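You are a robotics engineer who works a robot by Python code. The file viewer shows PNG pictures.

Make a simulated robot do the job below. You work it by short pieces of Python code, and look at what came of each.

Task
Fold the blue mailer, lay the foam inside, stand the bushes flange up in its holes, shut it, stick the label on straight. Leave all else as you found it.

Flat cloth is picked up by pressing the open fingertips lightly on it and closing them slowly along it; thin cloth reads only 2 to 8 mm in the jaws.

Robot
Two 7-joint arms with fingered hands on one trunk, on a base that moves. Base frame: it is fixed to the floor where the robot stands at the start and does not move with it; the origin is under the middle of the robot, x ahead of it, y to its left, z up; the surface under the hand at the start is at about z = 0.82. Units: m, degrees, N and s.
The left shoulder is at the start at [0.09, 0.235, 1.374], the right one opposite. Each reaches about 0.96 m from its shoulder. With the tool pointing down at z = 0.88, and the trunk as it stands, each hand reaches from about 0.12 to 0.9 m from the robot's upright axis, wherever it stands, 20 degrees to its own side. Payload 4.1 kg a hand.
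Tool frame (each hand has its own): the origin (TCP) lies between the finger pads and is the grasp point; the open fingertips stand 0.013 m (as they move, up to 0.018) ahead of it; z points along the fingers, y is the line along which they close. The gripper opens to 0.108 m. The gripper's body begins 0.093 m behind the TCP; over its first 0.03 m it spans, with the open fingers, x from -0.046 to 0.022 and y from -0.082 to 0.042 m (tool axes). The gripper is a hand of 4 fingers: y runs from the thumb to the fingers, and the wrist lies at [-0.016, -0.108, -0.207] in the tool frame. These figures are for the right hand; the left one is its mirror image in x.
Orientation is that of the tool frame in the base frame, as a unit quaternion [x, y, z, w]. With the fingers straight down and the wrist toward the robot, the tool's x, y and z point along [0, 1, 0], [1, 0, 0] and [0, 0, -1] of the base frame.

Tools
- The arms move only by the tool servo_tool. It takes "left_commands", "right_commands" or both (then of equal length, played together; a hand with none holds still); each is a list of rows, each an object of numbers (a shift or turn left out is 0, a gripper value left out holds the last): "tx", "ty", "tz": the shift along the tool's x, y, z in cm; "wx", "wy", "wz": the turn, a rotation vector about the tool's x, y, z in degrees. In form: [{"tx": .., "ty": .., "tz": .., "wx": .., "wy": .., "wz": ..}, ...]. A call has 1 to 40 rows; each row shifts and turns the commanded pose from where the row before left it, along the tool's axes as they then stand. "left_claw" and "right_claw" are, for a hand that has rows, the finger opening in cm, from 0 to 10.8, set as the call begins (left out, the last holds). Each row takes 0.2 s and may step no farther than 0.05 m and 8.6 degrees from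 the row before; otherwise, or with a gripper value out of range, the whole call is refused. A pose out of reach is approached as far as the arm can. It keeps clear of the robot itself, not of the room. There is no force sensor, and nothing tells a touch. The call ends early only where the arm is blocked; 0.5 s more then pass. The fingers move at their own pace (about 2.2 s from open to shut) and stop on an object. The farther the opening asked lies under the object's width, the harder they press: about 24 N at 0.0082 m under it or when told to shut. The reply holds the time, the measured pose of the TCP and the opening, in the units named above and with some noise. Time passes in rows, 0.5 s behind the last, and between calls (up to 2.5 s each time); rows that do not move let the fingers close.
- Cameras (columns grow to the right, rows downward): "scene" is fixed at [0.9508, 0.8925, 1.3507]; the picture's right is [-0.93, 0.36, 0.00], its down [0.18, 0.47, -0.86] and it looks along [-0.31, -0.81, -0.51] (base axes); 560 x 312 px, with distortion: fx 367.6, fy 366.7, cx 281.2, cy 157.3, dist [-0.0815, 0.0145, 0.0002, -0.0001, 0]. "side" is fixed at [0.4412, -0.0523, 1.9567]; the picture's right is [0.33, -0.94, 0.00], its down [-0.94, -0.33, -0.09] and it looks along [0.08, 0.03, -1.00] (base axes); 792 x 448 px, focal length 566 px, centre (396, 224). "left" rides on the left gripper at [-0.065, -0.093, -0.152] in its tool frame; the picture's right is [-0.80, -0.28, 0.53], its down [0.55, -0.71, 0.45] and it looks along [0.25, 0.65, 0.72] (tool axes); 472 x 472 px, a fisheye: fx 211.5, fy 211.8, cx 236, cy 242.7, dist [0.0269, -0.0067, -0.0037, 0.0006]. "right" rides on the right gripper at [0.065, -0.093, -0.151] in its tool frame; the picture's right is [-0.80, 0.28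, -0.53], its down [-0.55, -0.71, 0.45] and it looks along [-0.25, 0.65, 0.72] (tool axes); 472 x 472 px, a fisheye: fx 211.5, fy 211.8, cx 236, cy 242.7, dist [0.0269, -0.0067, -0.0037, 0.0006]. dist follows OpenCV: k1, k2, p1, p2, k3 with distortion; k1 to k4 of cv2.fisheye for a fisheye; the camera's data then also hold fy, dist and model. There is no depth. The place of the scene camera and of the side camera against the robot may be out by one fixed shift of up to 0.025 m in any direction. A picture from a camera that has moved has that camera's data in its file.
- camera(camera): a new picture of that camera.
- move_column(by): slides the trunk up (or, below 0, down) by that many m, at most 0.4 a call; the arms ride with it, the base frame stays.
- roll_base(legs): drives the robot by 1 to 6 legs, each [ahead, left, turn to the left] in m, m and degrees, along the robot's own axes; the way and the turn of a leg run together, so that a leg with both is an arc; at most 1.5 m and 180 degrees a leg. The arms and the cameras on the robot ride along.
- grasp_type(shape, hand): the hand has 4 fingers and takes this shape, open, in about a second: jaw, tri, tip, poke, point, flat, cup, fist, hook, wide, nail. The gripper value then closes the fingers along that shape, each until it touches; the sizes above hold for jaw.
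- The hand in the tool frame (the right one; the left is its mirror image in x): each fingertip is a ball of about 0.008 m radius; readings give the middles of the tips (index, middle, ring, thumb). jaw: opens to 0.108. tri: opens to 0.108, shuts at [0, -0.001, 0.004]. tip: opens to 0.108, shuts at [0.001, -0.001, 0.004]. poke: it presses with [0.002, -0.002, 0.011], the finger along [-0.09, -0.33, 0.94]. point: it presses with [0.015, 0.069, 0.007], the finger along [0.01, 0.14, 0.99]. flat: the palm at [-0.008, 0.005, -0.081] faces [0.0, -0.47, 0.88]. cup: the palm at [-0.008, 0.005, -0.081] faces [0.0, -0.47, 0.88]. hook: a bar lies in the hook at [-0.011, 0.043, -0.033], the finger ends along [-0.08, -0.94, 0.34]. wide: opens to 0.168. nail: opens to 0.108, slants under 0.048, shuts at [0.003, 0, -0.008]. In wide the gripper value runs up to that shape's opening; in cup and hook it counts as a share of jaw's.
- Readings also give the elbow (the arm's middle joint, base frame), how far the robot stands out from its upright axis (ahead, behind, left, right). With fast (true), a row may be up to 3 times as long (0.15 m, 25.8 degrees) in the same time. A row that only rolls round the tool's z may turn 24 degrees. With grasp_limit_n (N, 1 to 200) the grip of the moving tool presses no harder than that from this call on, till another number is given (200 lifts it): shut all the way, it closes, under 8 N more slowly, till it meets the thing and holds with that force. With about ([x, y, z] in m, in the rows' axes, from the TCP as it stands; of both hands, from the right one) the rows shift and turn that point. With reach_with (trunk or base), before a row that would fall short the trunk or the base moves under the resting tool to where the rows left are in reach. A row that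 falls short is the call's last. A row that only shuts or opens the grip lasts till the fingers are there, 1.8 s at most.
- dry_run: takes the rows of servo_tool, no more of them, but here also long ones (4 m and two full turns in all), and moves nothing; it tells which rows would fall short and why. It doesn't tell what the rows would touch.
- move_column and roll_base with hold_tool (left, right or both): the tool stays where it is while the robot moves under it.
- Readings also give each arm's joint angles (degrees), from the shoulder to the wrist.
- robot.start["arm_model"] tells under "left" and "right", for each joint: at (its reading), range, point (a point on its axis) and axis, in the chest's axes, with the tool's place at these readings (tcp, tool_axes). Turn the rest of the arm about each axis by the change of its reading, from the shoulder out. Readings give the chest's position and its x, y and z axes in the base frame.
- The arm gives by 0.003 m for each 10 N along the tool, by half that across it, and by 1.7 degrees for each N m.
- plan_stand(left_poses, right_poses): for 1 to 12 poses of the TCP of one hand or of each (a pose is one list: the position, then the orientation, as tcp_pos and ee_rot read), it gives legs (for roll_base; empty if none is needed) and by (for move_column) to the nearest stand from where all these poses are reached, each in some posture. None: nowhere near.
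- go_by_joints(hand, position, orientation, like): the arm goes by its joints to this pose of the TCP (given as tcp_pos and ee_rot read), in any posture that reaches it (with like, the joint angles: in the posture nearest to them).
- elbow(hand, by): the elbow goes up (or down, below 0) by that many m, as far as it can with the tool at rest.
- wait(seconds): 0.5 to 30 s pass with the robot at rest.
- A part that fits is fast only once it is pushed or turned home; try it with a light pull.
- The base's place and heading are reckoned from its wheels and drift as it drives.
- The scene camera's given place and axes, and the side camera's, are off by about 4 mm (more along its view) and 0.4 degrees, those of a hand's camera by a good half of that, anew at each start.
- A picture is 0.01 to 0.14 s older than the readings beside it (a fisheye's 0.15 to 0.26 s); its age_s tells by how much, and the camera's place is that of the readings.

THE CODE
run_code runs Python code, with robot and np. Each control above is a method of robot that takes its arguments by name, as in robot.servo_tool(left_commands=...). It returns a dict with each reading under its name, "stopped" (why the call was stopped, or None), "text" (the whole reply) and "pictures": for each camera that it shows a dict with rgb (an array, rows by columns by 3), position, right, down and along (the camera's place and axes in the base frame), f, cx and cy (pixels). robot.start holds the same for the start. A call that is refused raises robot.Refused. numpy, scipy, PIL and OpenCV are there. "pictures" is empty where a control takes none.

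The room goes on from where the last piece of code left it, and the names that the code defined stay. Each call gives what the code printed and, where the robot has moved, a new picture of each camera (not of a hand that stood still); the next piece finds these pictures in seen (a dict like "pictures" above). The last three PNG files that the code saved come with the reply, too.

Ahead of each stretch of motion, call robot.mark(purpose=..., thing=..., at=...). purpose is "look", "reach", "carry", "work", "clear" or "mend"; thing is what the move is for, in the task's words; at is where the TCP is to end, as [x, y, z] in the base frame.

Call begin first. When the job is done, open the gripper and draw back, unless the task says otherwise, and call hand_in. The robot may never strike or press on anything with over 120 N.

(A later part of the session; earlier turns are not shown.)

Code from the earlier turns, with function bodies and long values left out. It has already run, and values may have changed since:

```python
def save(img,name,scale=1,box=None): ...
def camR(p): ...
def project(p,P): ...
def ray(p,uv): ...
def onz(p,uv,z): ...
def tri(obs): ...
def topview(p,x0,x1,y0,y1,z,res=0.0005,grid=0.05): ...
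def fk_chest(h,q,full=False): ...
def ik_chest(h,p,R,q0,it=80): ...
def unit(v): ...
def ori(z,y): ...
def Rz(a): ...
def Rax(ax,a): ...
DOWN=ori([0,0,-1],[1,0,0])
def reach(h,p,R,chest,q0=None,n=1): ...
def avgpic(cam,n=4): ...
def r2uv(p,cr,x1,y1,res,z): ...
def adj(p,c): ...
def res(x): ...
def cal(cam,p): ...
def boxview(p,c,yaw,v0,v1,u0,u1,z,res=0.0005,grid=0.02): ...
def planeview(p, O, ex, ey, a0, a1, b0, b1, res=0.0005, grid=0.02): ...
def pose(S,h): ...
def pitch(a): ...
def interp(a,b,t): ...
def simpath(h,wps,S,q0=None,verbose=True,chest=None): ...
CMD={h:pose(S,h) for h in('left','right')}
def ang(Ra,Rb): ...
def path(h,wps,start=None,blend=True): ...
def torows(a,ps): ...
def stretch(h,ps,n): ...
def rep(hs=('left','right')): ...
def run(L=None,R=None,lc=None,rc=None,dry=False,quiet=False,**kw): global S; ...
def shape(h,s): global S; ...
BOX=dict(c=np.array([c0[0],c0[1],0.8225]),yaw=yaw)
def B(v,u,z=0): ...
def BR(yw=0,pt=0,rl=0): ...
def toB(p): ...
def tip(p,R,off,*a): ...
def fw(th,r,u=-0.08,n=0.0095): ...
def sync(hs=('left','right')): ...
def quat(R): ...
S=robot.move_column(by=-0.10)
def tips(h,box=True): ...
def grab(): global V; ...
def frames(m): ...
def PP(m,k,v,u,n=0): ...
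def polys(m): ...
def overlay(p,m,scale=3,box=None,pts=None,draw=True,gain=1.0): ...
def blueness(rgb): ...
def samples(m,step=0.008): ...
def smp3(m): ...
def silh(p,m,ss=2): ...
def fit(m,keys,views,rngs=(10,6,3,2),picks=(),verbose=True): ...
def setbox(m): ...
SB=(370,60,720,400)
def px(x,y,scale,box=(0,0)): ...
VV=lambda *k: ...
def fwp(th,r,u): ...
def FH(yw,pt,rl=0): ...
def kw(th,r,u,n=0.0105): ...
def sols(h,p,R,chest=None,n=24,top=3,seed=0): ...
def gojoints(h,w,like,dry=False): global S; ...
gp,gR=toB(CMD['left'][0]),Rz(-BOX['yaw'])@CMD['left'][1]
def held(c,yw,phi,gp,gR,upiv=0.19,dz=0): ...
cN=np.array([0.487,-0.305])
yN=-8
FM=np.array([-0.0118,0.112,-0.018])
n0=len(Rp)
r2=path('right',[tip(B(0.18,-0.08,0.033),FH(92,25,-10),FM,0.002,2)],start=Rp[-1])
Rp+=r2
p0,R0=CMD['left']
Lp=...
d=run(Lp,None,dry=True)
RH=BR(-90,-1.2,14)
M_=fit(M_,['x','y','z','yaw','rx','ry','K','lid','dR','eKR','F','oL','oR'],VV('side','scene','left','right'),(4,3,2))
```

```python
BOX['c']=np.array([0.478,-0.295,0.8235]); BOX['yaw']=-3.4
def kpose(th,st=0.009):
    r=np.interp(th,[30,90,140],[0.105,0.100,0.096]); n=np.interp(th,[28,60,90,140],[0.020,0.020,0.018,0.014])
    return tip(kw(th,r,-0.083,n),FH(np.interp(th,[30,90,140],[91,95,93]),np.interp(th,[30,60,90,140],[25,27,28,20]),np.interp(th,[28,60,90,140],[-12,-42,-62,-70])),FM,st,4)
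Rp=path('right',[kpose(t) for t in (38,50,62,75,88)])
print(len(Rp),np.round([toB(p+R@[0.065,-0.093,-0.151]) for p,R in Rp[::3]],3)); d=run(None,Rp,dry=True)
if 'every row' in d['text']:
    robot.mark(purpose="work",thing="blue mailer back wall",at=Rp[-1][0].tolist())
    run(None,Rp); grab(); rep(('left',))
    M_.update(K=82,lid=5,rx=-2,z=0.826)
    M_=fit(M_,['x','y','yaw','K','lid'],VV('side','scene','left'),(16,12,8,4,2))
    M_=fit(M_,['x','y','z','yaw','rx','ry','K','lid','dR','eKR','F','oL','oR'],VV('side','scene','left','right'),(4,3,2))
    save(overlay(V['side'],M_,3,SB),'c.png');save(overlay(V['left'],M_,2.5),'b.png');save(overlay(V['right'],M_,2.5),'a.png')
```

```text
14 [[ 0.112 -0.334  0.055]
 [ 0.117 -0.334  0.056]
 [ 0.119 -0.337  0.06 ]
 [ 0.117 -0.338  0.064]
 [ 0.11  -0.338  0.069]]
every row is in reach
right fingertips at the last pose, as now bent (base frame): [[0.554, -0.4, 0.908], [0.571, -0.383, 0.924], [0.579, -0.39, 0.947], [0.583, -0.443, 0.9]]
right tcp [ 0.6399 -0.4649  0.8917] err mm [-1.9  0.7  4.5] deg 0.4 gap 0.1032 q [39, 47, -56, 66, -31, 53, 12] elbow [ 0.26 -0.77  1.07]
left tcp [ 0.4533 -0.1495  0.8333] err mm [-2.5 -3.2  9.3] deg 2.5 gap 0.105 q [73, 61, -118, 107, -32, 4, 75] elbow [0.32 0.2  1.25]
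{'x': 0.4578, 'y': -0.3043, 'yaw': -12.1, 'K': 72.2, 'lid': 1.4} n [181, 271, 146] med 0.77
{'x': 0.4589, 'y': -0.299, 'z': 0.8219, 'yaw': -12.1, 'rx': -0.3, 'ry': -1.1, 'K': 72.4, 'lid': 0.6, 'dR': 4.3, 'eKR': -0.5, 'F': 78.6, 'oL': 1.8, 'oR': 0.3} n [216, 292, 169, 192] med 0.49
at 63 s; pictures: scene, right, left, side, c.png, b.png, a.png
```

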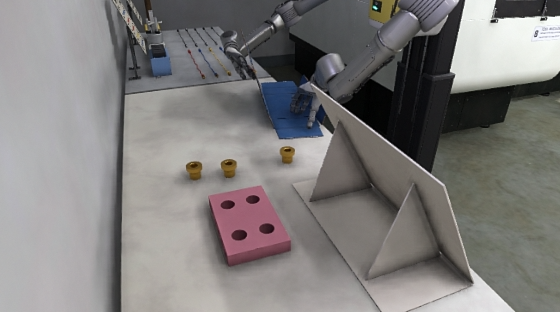

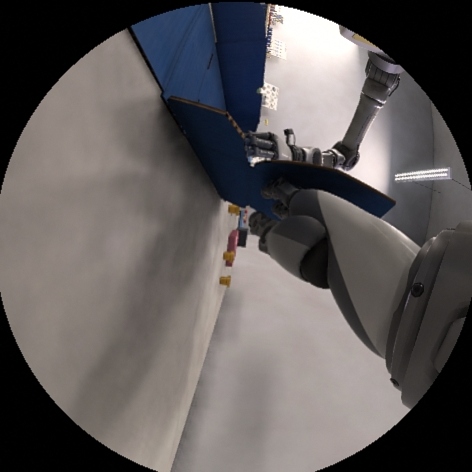

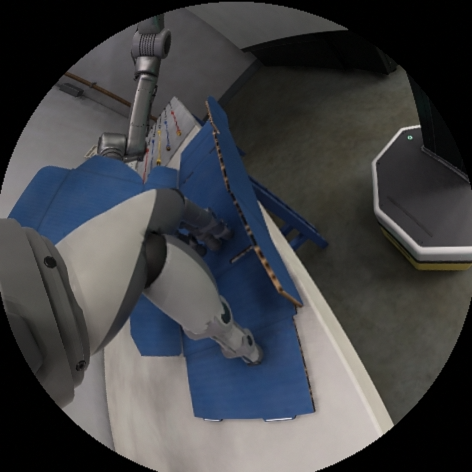

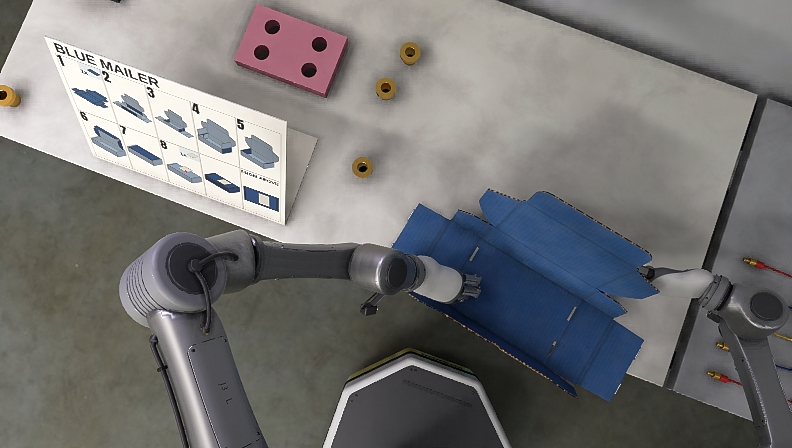

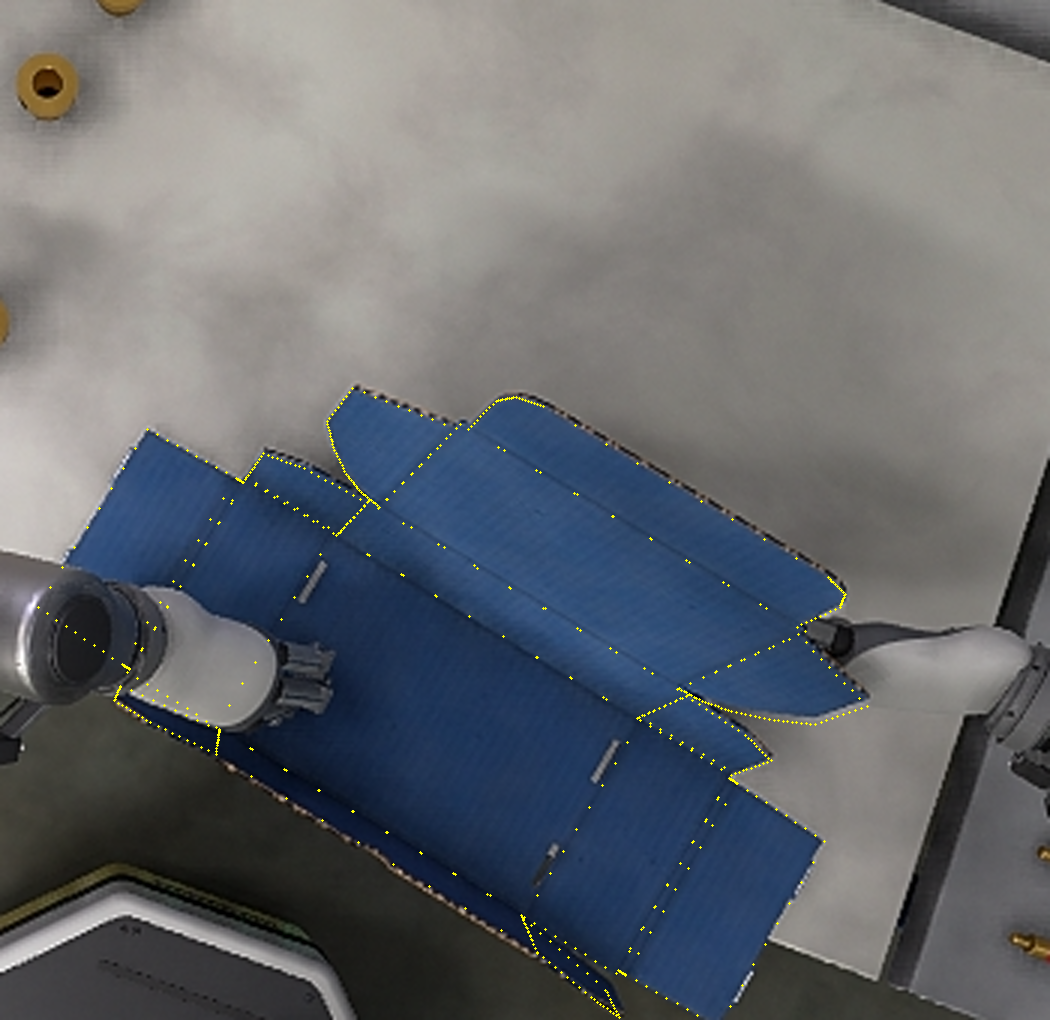

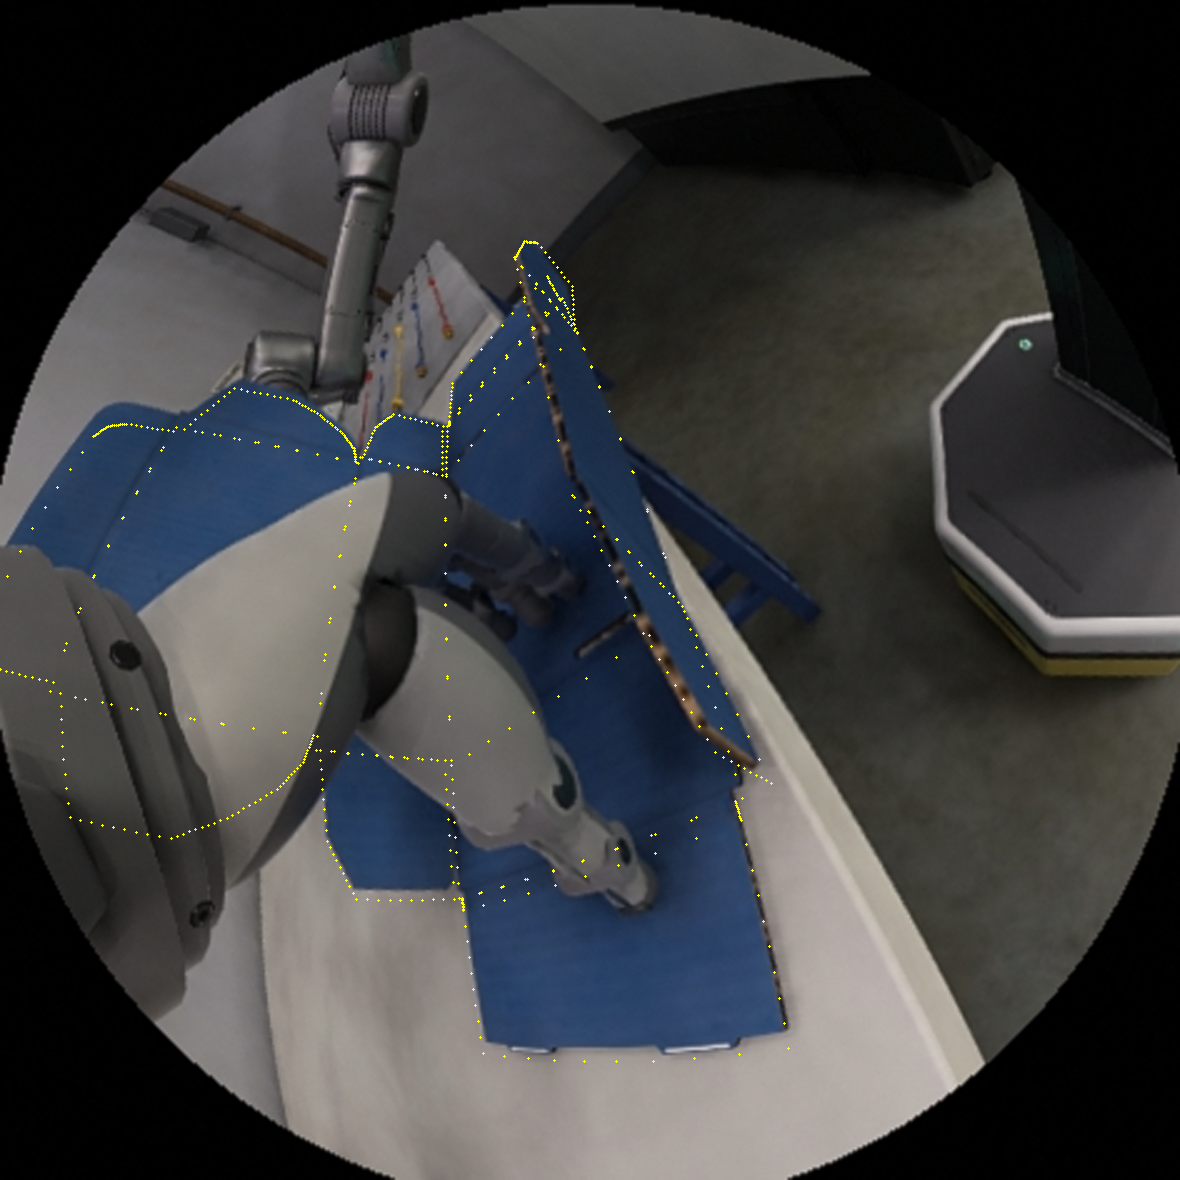

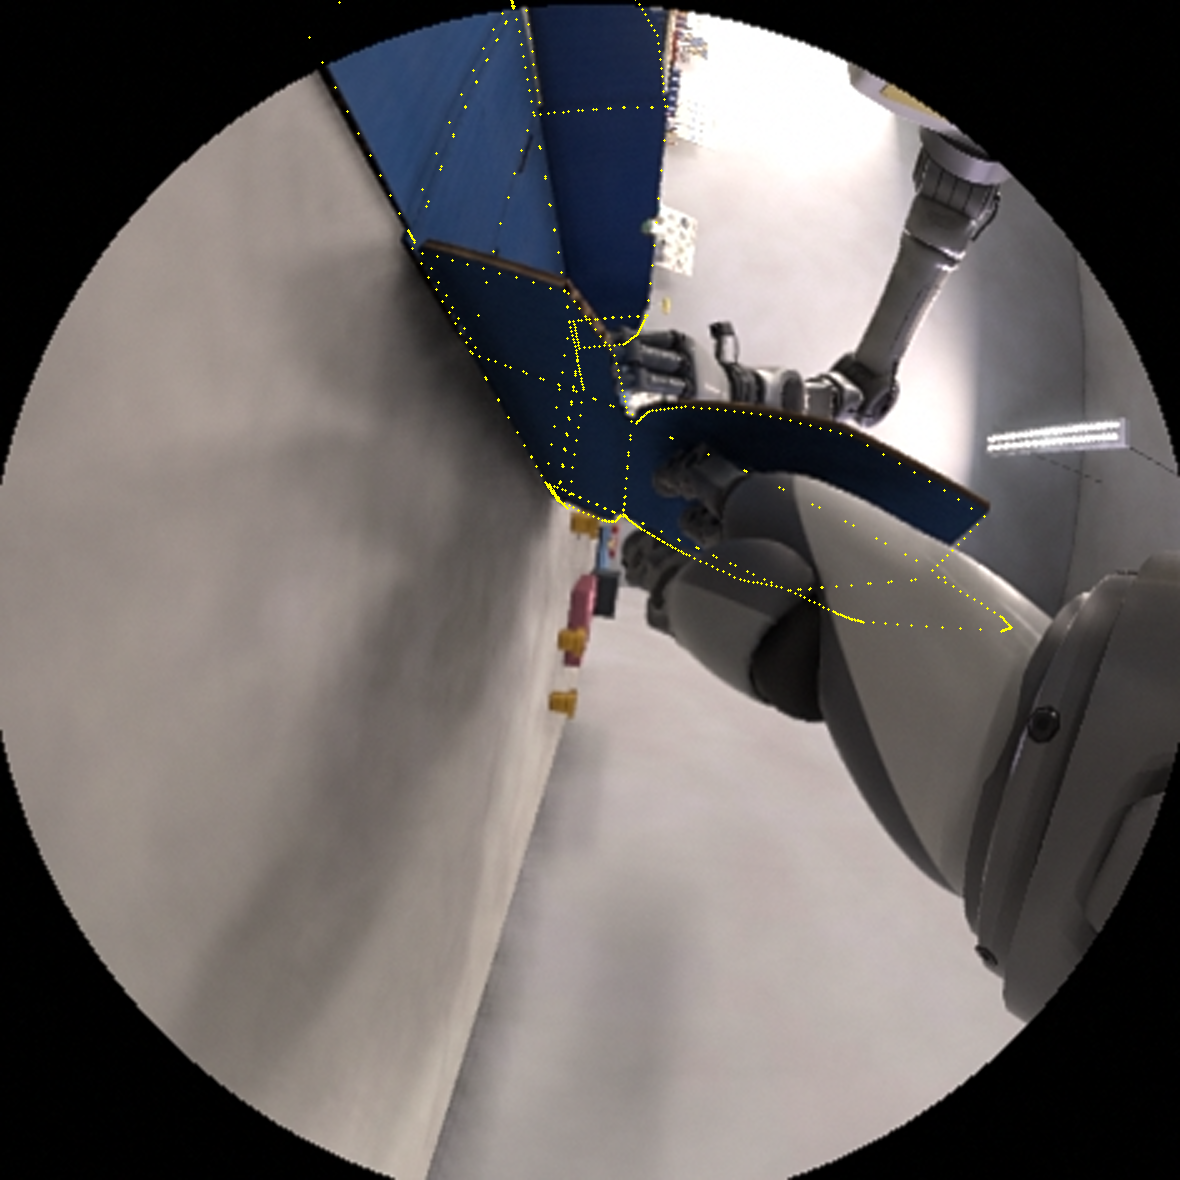

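```python
RHw=Rz(-3.2)@pitch(0)@np.eye(3)
RH=Rz(-3.2-90)@pitch(-0.2)@Rax([1,0,0],14)@DOWN
pH=CMD['left'][0]+[0,0,-0.0005]
setbox(M_); print(tips('left'),tips('right'))
FI=np.array(S['right_fingertips'][0])
def kpose(th,u,st=0.009,n=0.010):
    return tip(kw(th,0.091,u,n),FH(np.interp(th,[72,100,140],[107,106,102]),np.interp(th,[72,100,140],[28,26,20]),np.interp(th,[72,100,140],[-62,-68,-72])),FI,st,4)
Rp=path('right',[kpose(70,-0.06,0.012),kpose(70,0.015,0.015),kpose(80,0.025),kpose(92,0.025),kpose(104,0.025)])
Lp=path('left',[(pH,RH,0.001,0.5)])
print(len(Rp),np.round([toB(p+R@[0.065,-0.093,-0.151]) for p,R in Rp[::3]],3)); d=run(Lp,Rp,dry=True)
def refit(keys,views=('side','scene','left','right'),first=None,rg=(4,3,2),pics=('side','left','right'),fr=(16,12,8,4,2)):
    global M_
    if first: M_=fit(M_,first,VV(*views),fr,verbose=False)
    M_=fit(M_,keys,VV(*views),rg)
    show(pics)
def show(pics=('side','left','right'),draw=True):
    for c,n in zip(pics,'abc'):
        save(overlay(V[c],M_,3,SB,draw=draw) if c=='side' else overlay(V[c],M_,5,(170,20,370,170),draw=draw) if c=='scene' else overlay(V[c],M_,2.3,draw=draw,gain=1.3),n+'.png')
if 'every row' in d['text']:
    robot.mark(purpose="work",thing="blue mailer back wall",at=Rp[-1][0].tolist())
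    run(Lp,Rp); grab(); print(tips('left'))
    M_.update(K=100,lid=2,rx=0,ry=0,z=0.8225,oL=0)
    refit(['x','y','yaw','K','lid','dR','eKR','F','tuck'],first=['x','y','yaw','K'])
```

```text
[[-0.0366  0.0809  0.0057]
 [-0.0175  0.0862  0.0091]
 [-0.0019  0.0873  0.0179]
 [-0.0381  0.2064  0.0081]] [[ 0.1139 -0.0788  0.0876]
 [ 0.1279 -0.0582  0.1031]
 [ 0.1368 -0.0612  0.1283]
 [ 0.1512 -0.1141  0.0792]]
14 [[ 0.182 -0.299  0.069]
 [ 0.191 -0.259  0.069]
 [ 0.191 -0.215  0.069]
 [ 0.173 -0.2    0.079]
 [ 0.148 -0.2    0.087]]
every row is in reach
left fingertips at the last pose, as now bent (base frame): [[0.445, -0.207, 0.817], [0.463, -0.208, 0.821], [0.479, -0.21, 0.83], [0.466, -0.086, 0.823]]
right fingertips at the last pose, as now bent (base frame): [[0.527, -0.287, 0.915], [0.539, -0.269, 0.933], [0.548, -0.273, 0.956], [0.557, -0.328, 0.914]]
left tcp [ 0.4536 -0.1473  0.8324] err mm [-2.2 -1.   8.9] deg 2.0 gap 0.1029 q [72, 61, -117, 106, -32, 5, 75] elbow [0.32 0.21 1.25]
right tcp [ 0.616  -0.346   0.9132] err mm [-3.1  1.1  3.9] deg 0.2 gap 0.1032 q [41, 43, -59, 77, -39, 39, 14] elbow [ 0.28 -0.74  1.06]
[[-0.0358  0.0842  0.0048]
 [-0.0179  0.088   0.0096]
 [-0.0018  0.0897  0.0176]
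 [-0.0385  0.2086  0.0065]]
{'x': 0.4576, 'y': -0.3035, 'yaw': -12.2, 'K': 101.9, 'lid': 1.8, 'dR': -0.1, 'eKR': -1.4, 'F': 78.0, 'tuck': 1.9} n [237, 273, 203, 135] med 0.74
at 66 s; pictures: scene, right, side, a.png, b.png, c.png
```

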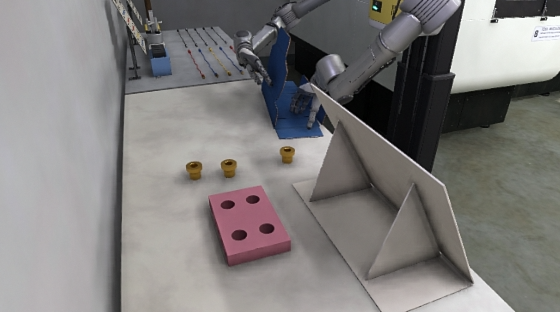

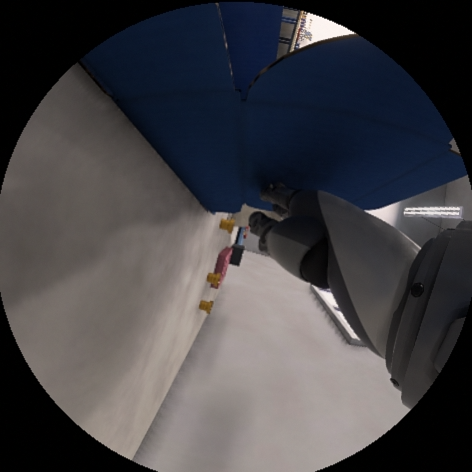

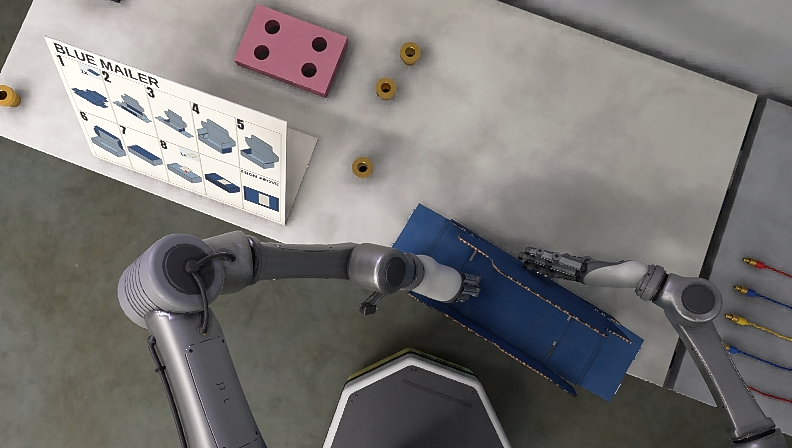

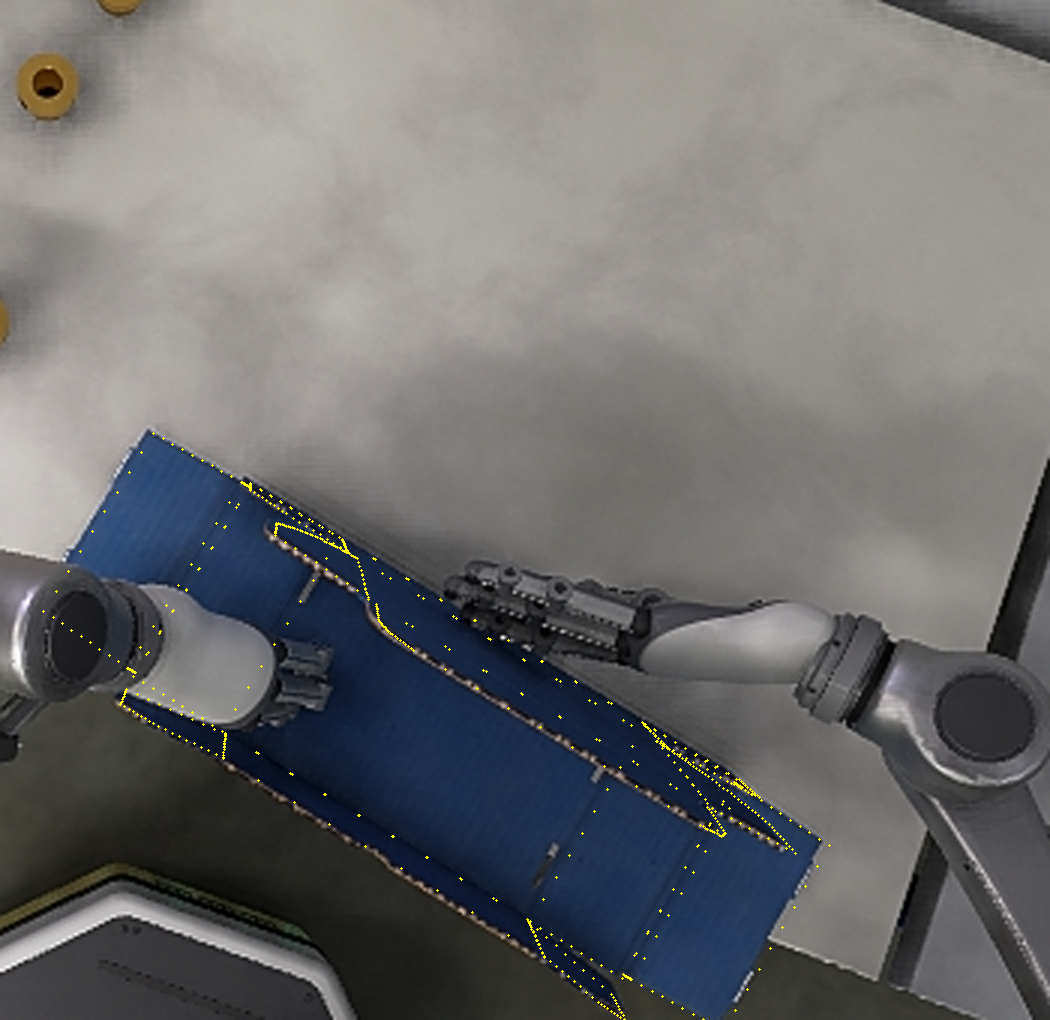

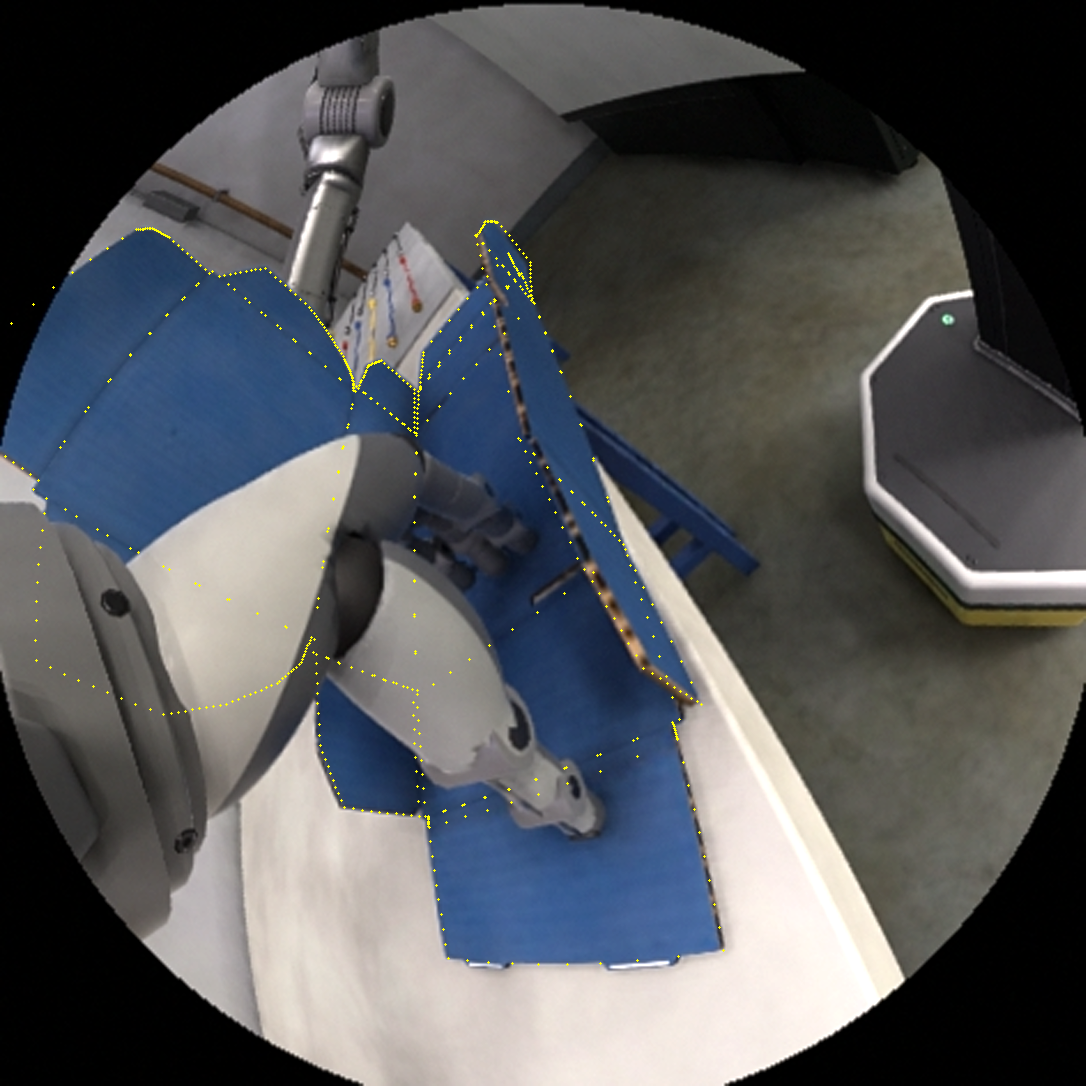

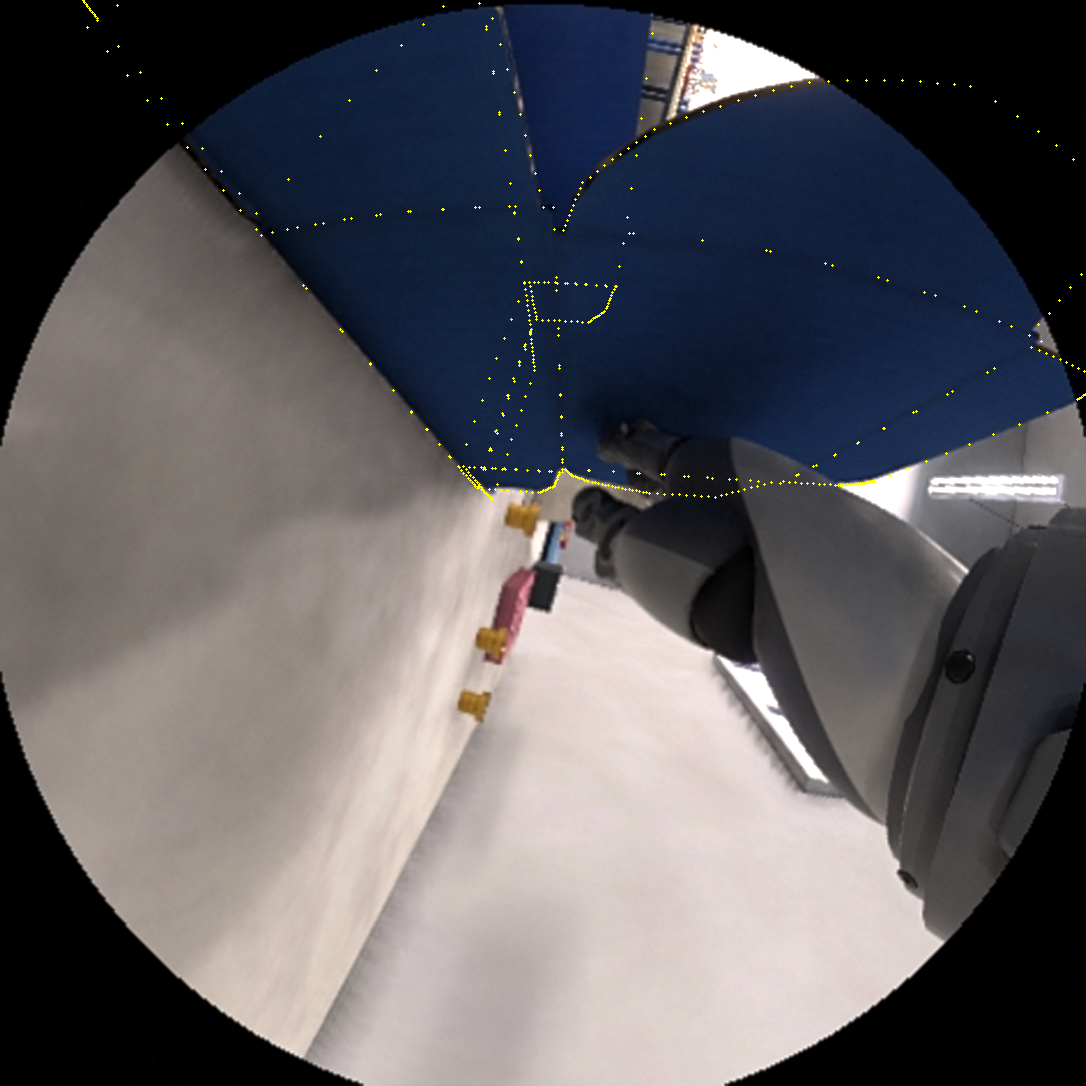

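```python
M_['y']=-0.3015; setbox(M_)
Rp=path('right',[kpose(115,0.03,n=0.009),kpose(128,0.03,n=0.008)])
robot.mark(purpose="work",thing="blue mailer back wall",at=Rp[-1][0].tolist())
run(None,Rp); grab(); rep(('left',))
M_.update(K=125)
refit(['x','y','yaw','K','lid','dL','eKR','F','tuck'],first=['x','y','yaw','K'],pics=('side','left','scene'))
```

```text
right tcp [ 0.5764 -0.3397  0.9065] err mm [-4.1  0.1  3.6] deg 0.4 gap 0.0004 q [40, 46, -62, 88, -45, 30, 19] elbow [ 0.26 -0.76  1.07]
left tcp [ 0.4536 -0.1472  0.8326] err mm [-2.2 -0.9  9.1] deg 1.7 gap 0.1015 q [72, 61, -117, 106, -32, 5, 75] elbow [0.32 0.21 1.25]
{'x': 0.457, 'y': -0.3045, 'yaw': -12.3, 'K': 126.2, 'lid': 2.9, 'dL': -0.8, 'eKR': -2.7, 'F': 76.0, 'tuck': -1.4} n [157, 224, 212, 145] med 0.74
at 70 s; pictures: scene, right, side, a.png, b.png, c.png
```

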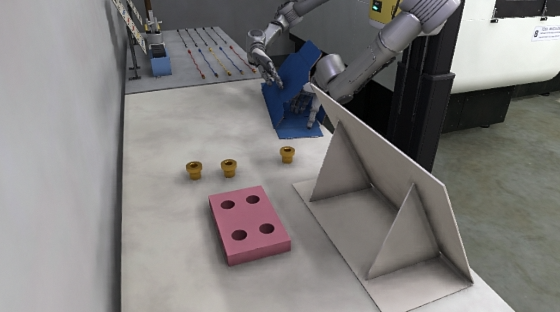

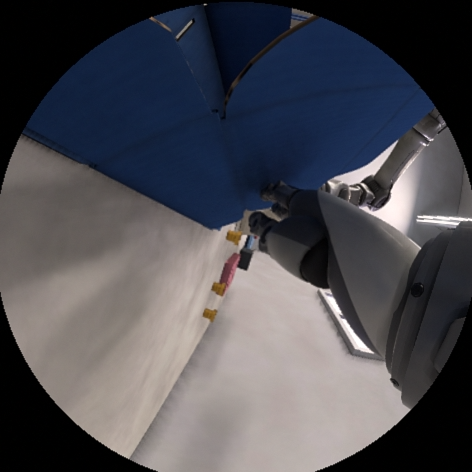

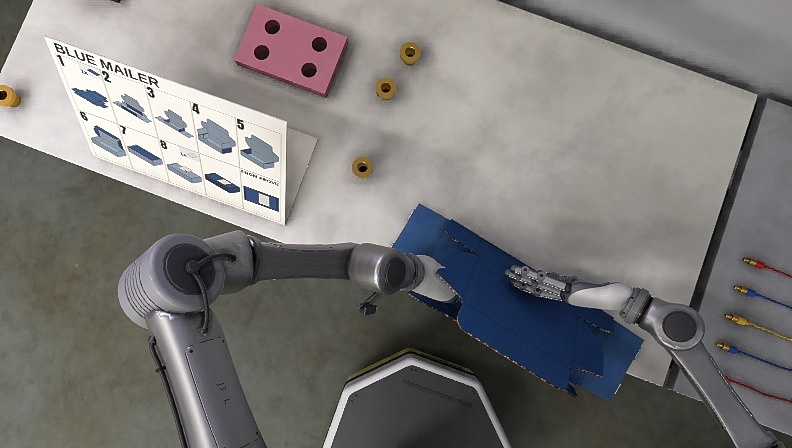

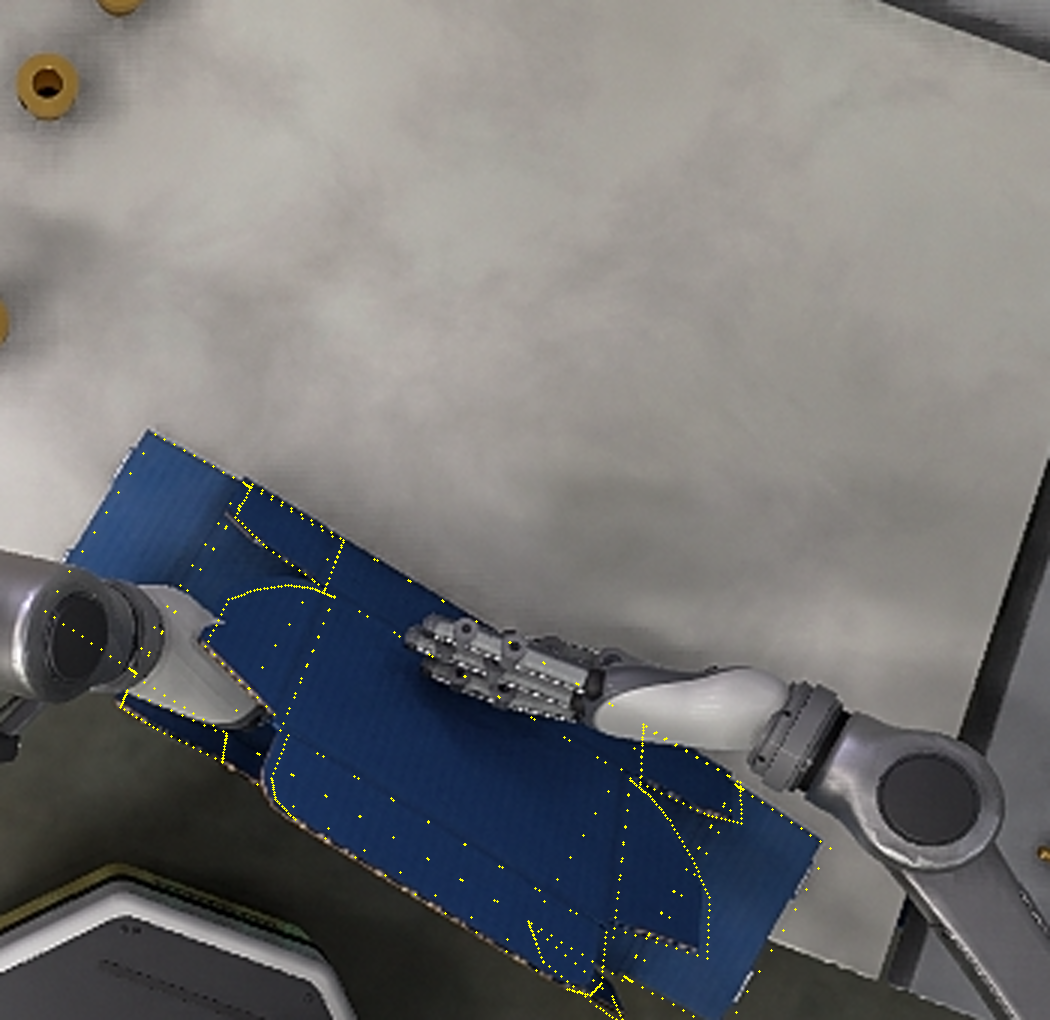

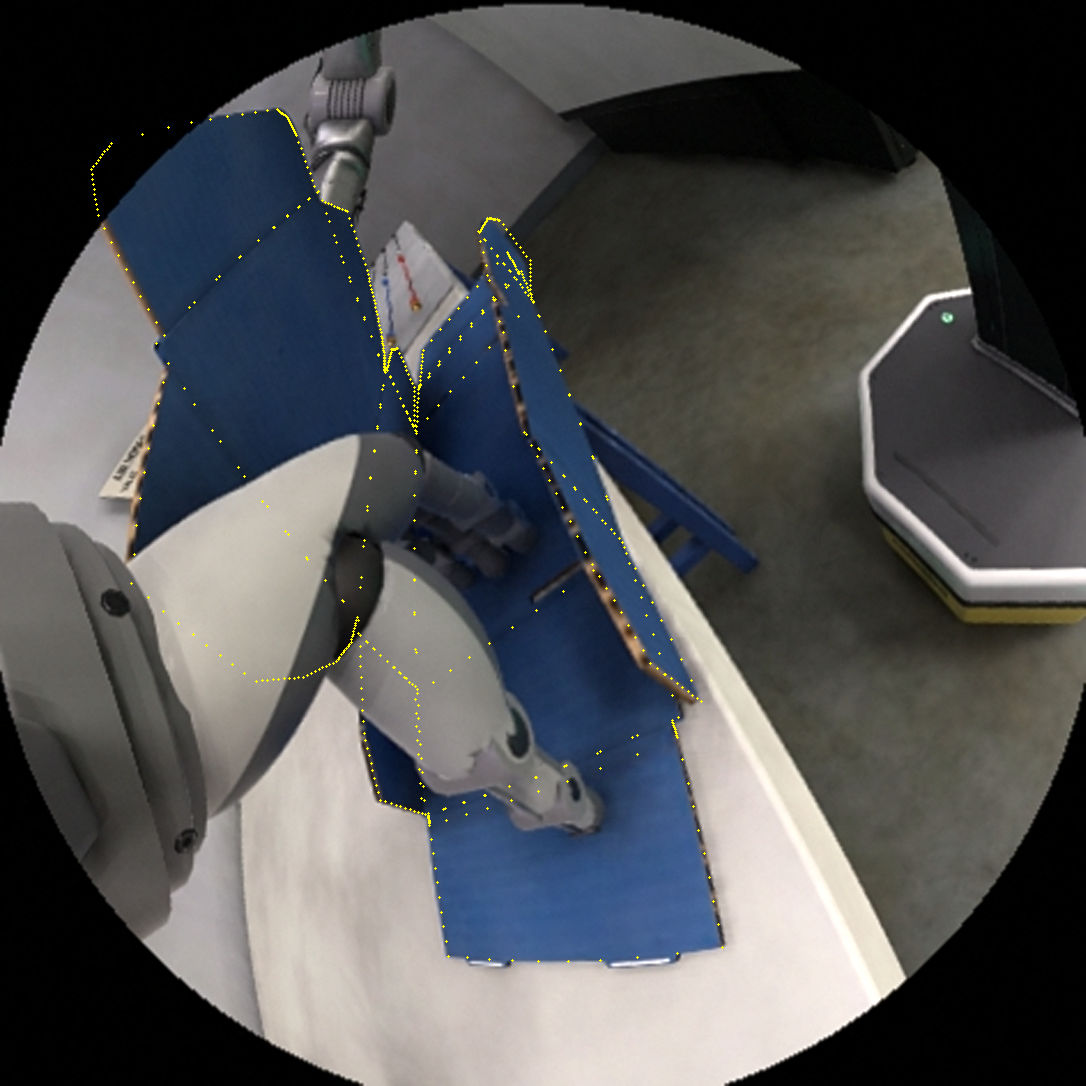

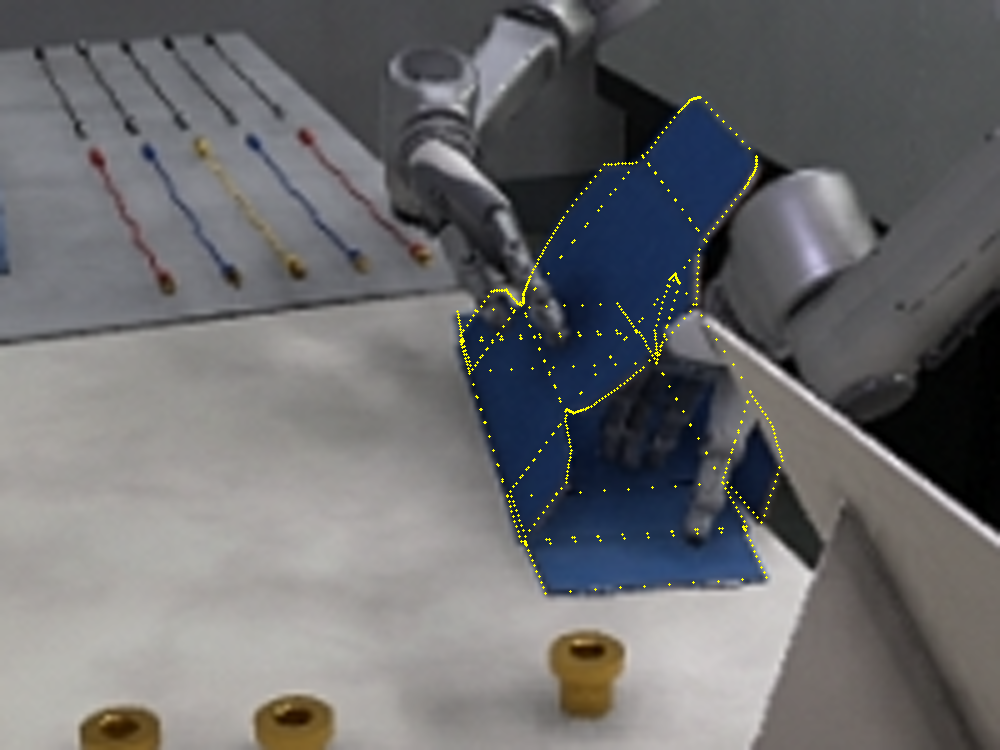

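```python
def about(P,c,ax,a):
    Q=Rax(ax,a); return (np.array(c)+Q@(P[0]-c),Q@P[1])
T=tips('left',False); ax=unit(T[3]-T[0]); ax[2]=0; c=(T[0]+T[3])/2+(CMD['left'][0]-pose(S,'left')[0])
wl=about(CMD['left'],c,ax,-11); print(np.round(toB(wl[0]-0.1*wl[1][:,2]),3),np.round(toB(CMD['left'][0]-0.1*CMD['left'][1][:,2]),3))
Lp=path('left',[wl+(0.003,2.5)])
Rp=stretch('right',path('right',[kpose(134,0.03,n=0.007),kpose(141,0.03,n=0.006)]),6)
robot.mark(purpose="work",thing="blue mailer back wall",at=Rp[-1][0].tolist())
run(Lp,Rp); grab(); print(tips('left'))
M_.update(K=138,lid=-1)
refit(['x','y','yaw','K','lid','dL','eKR','eKL','F','tuck'],first=['x','y','yaw','K','lid'],pics=('side','left','scene'))
```

```text
[-0.077  0.147  0.091] [-0.058  0.147  0.097]
left tcp [ 0.4517 -0.1481  0.8322] err mm [-3.5 -1.9  8.8] deg 1.7 gap 0.1018 q [64, 64, -111, 110, -40, -5, 70] elbow [0.29 0.22 1.22]
right tcp [ 0.5628 -0.3376  0.8974] err mm [ 0.2 -0.3  5.5] deg 1.4 gap 0.1036 q [38, 47, -64, 91, -48, 25, 21] elbow [ 0.26 -0.77  1.06]
[[-0.0366  0.0852  0.0055]
 [-0.0196  0.0894  0.0124]
 [-0.0054  0.0909  0.0234]
 [-0.0382  0.2088  0.0068]]
{'x': 0.4575, 'y': -0.3027, 'yaw': -12.2, 'K': 138.0, 'lid': -5.5, 'dL': -11.3, 'eKR': -5.0, 'eKL': -3.0, 'F': 73.1, 'tuck': -0.6} n [153, 217, 214, 146] med 0.71
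at 73 s; pictures: scene, right, left, side, a.png, b.png, c.png
```

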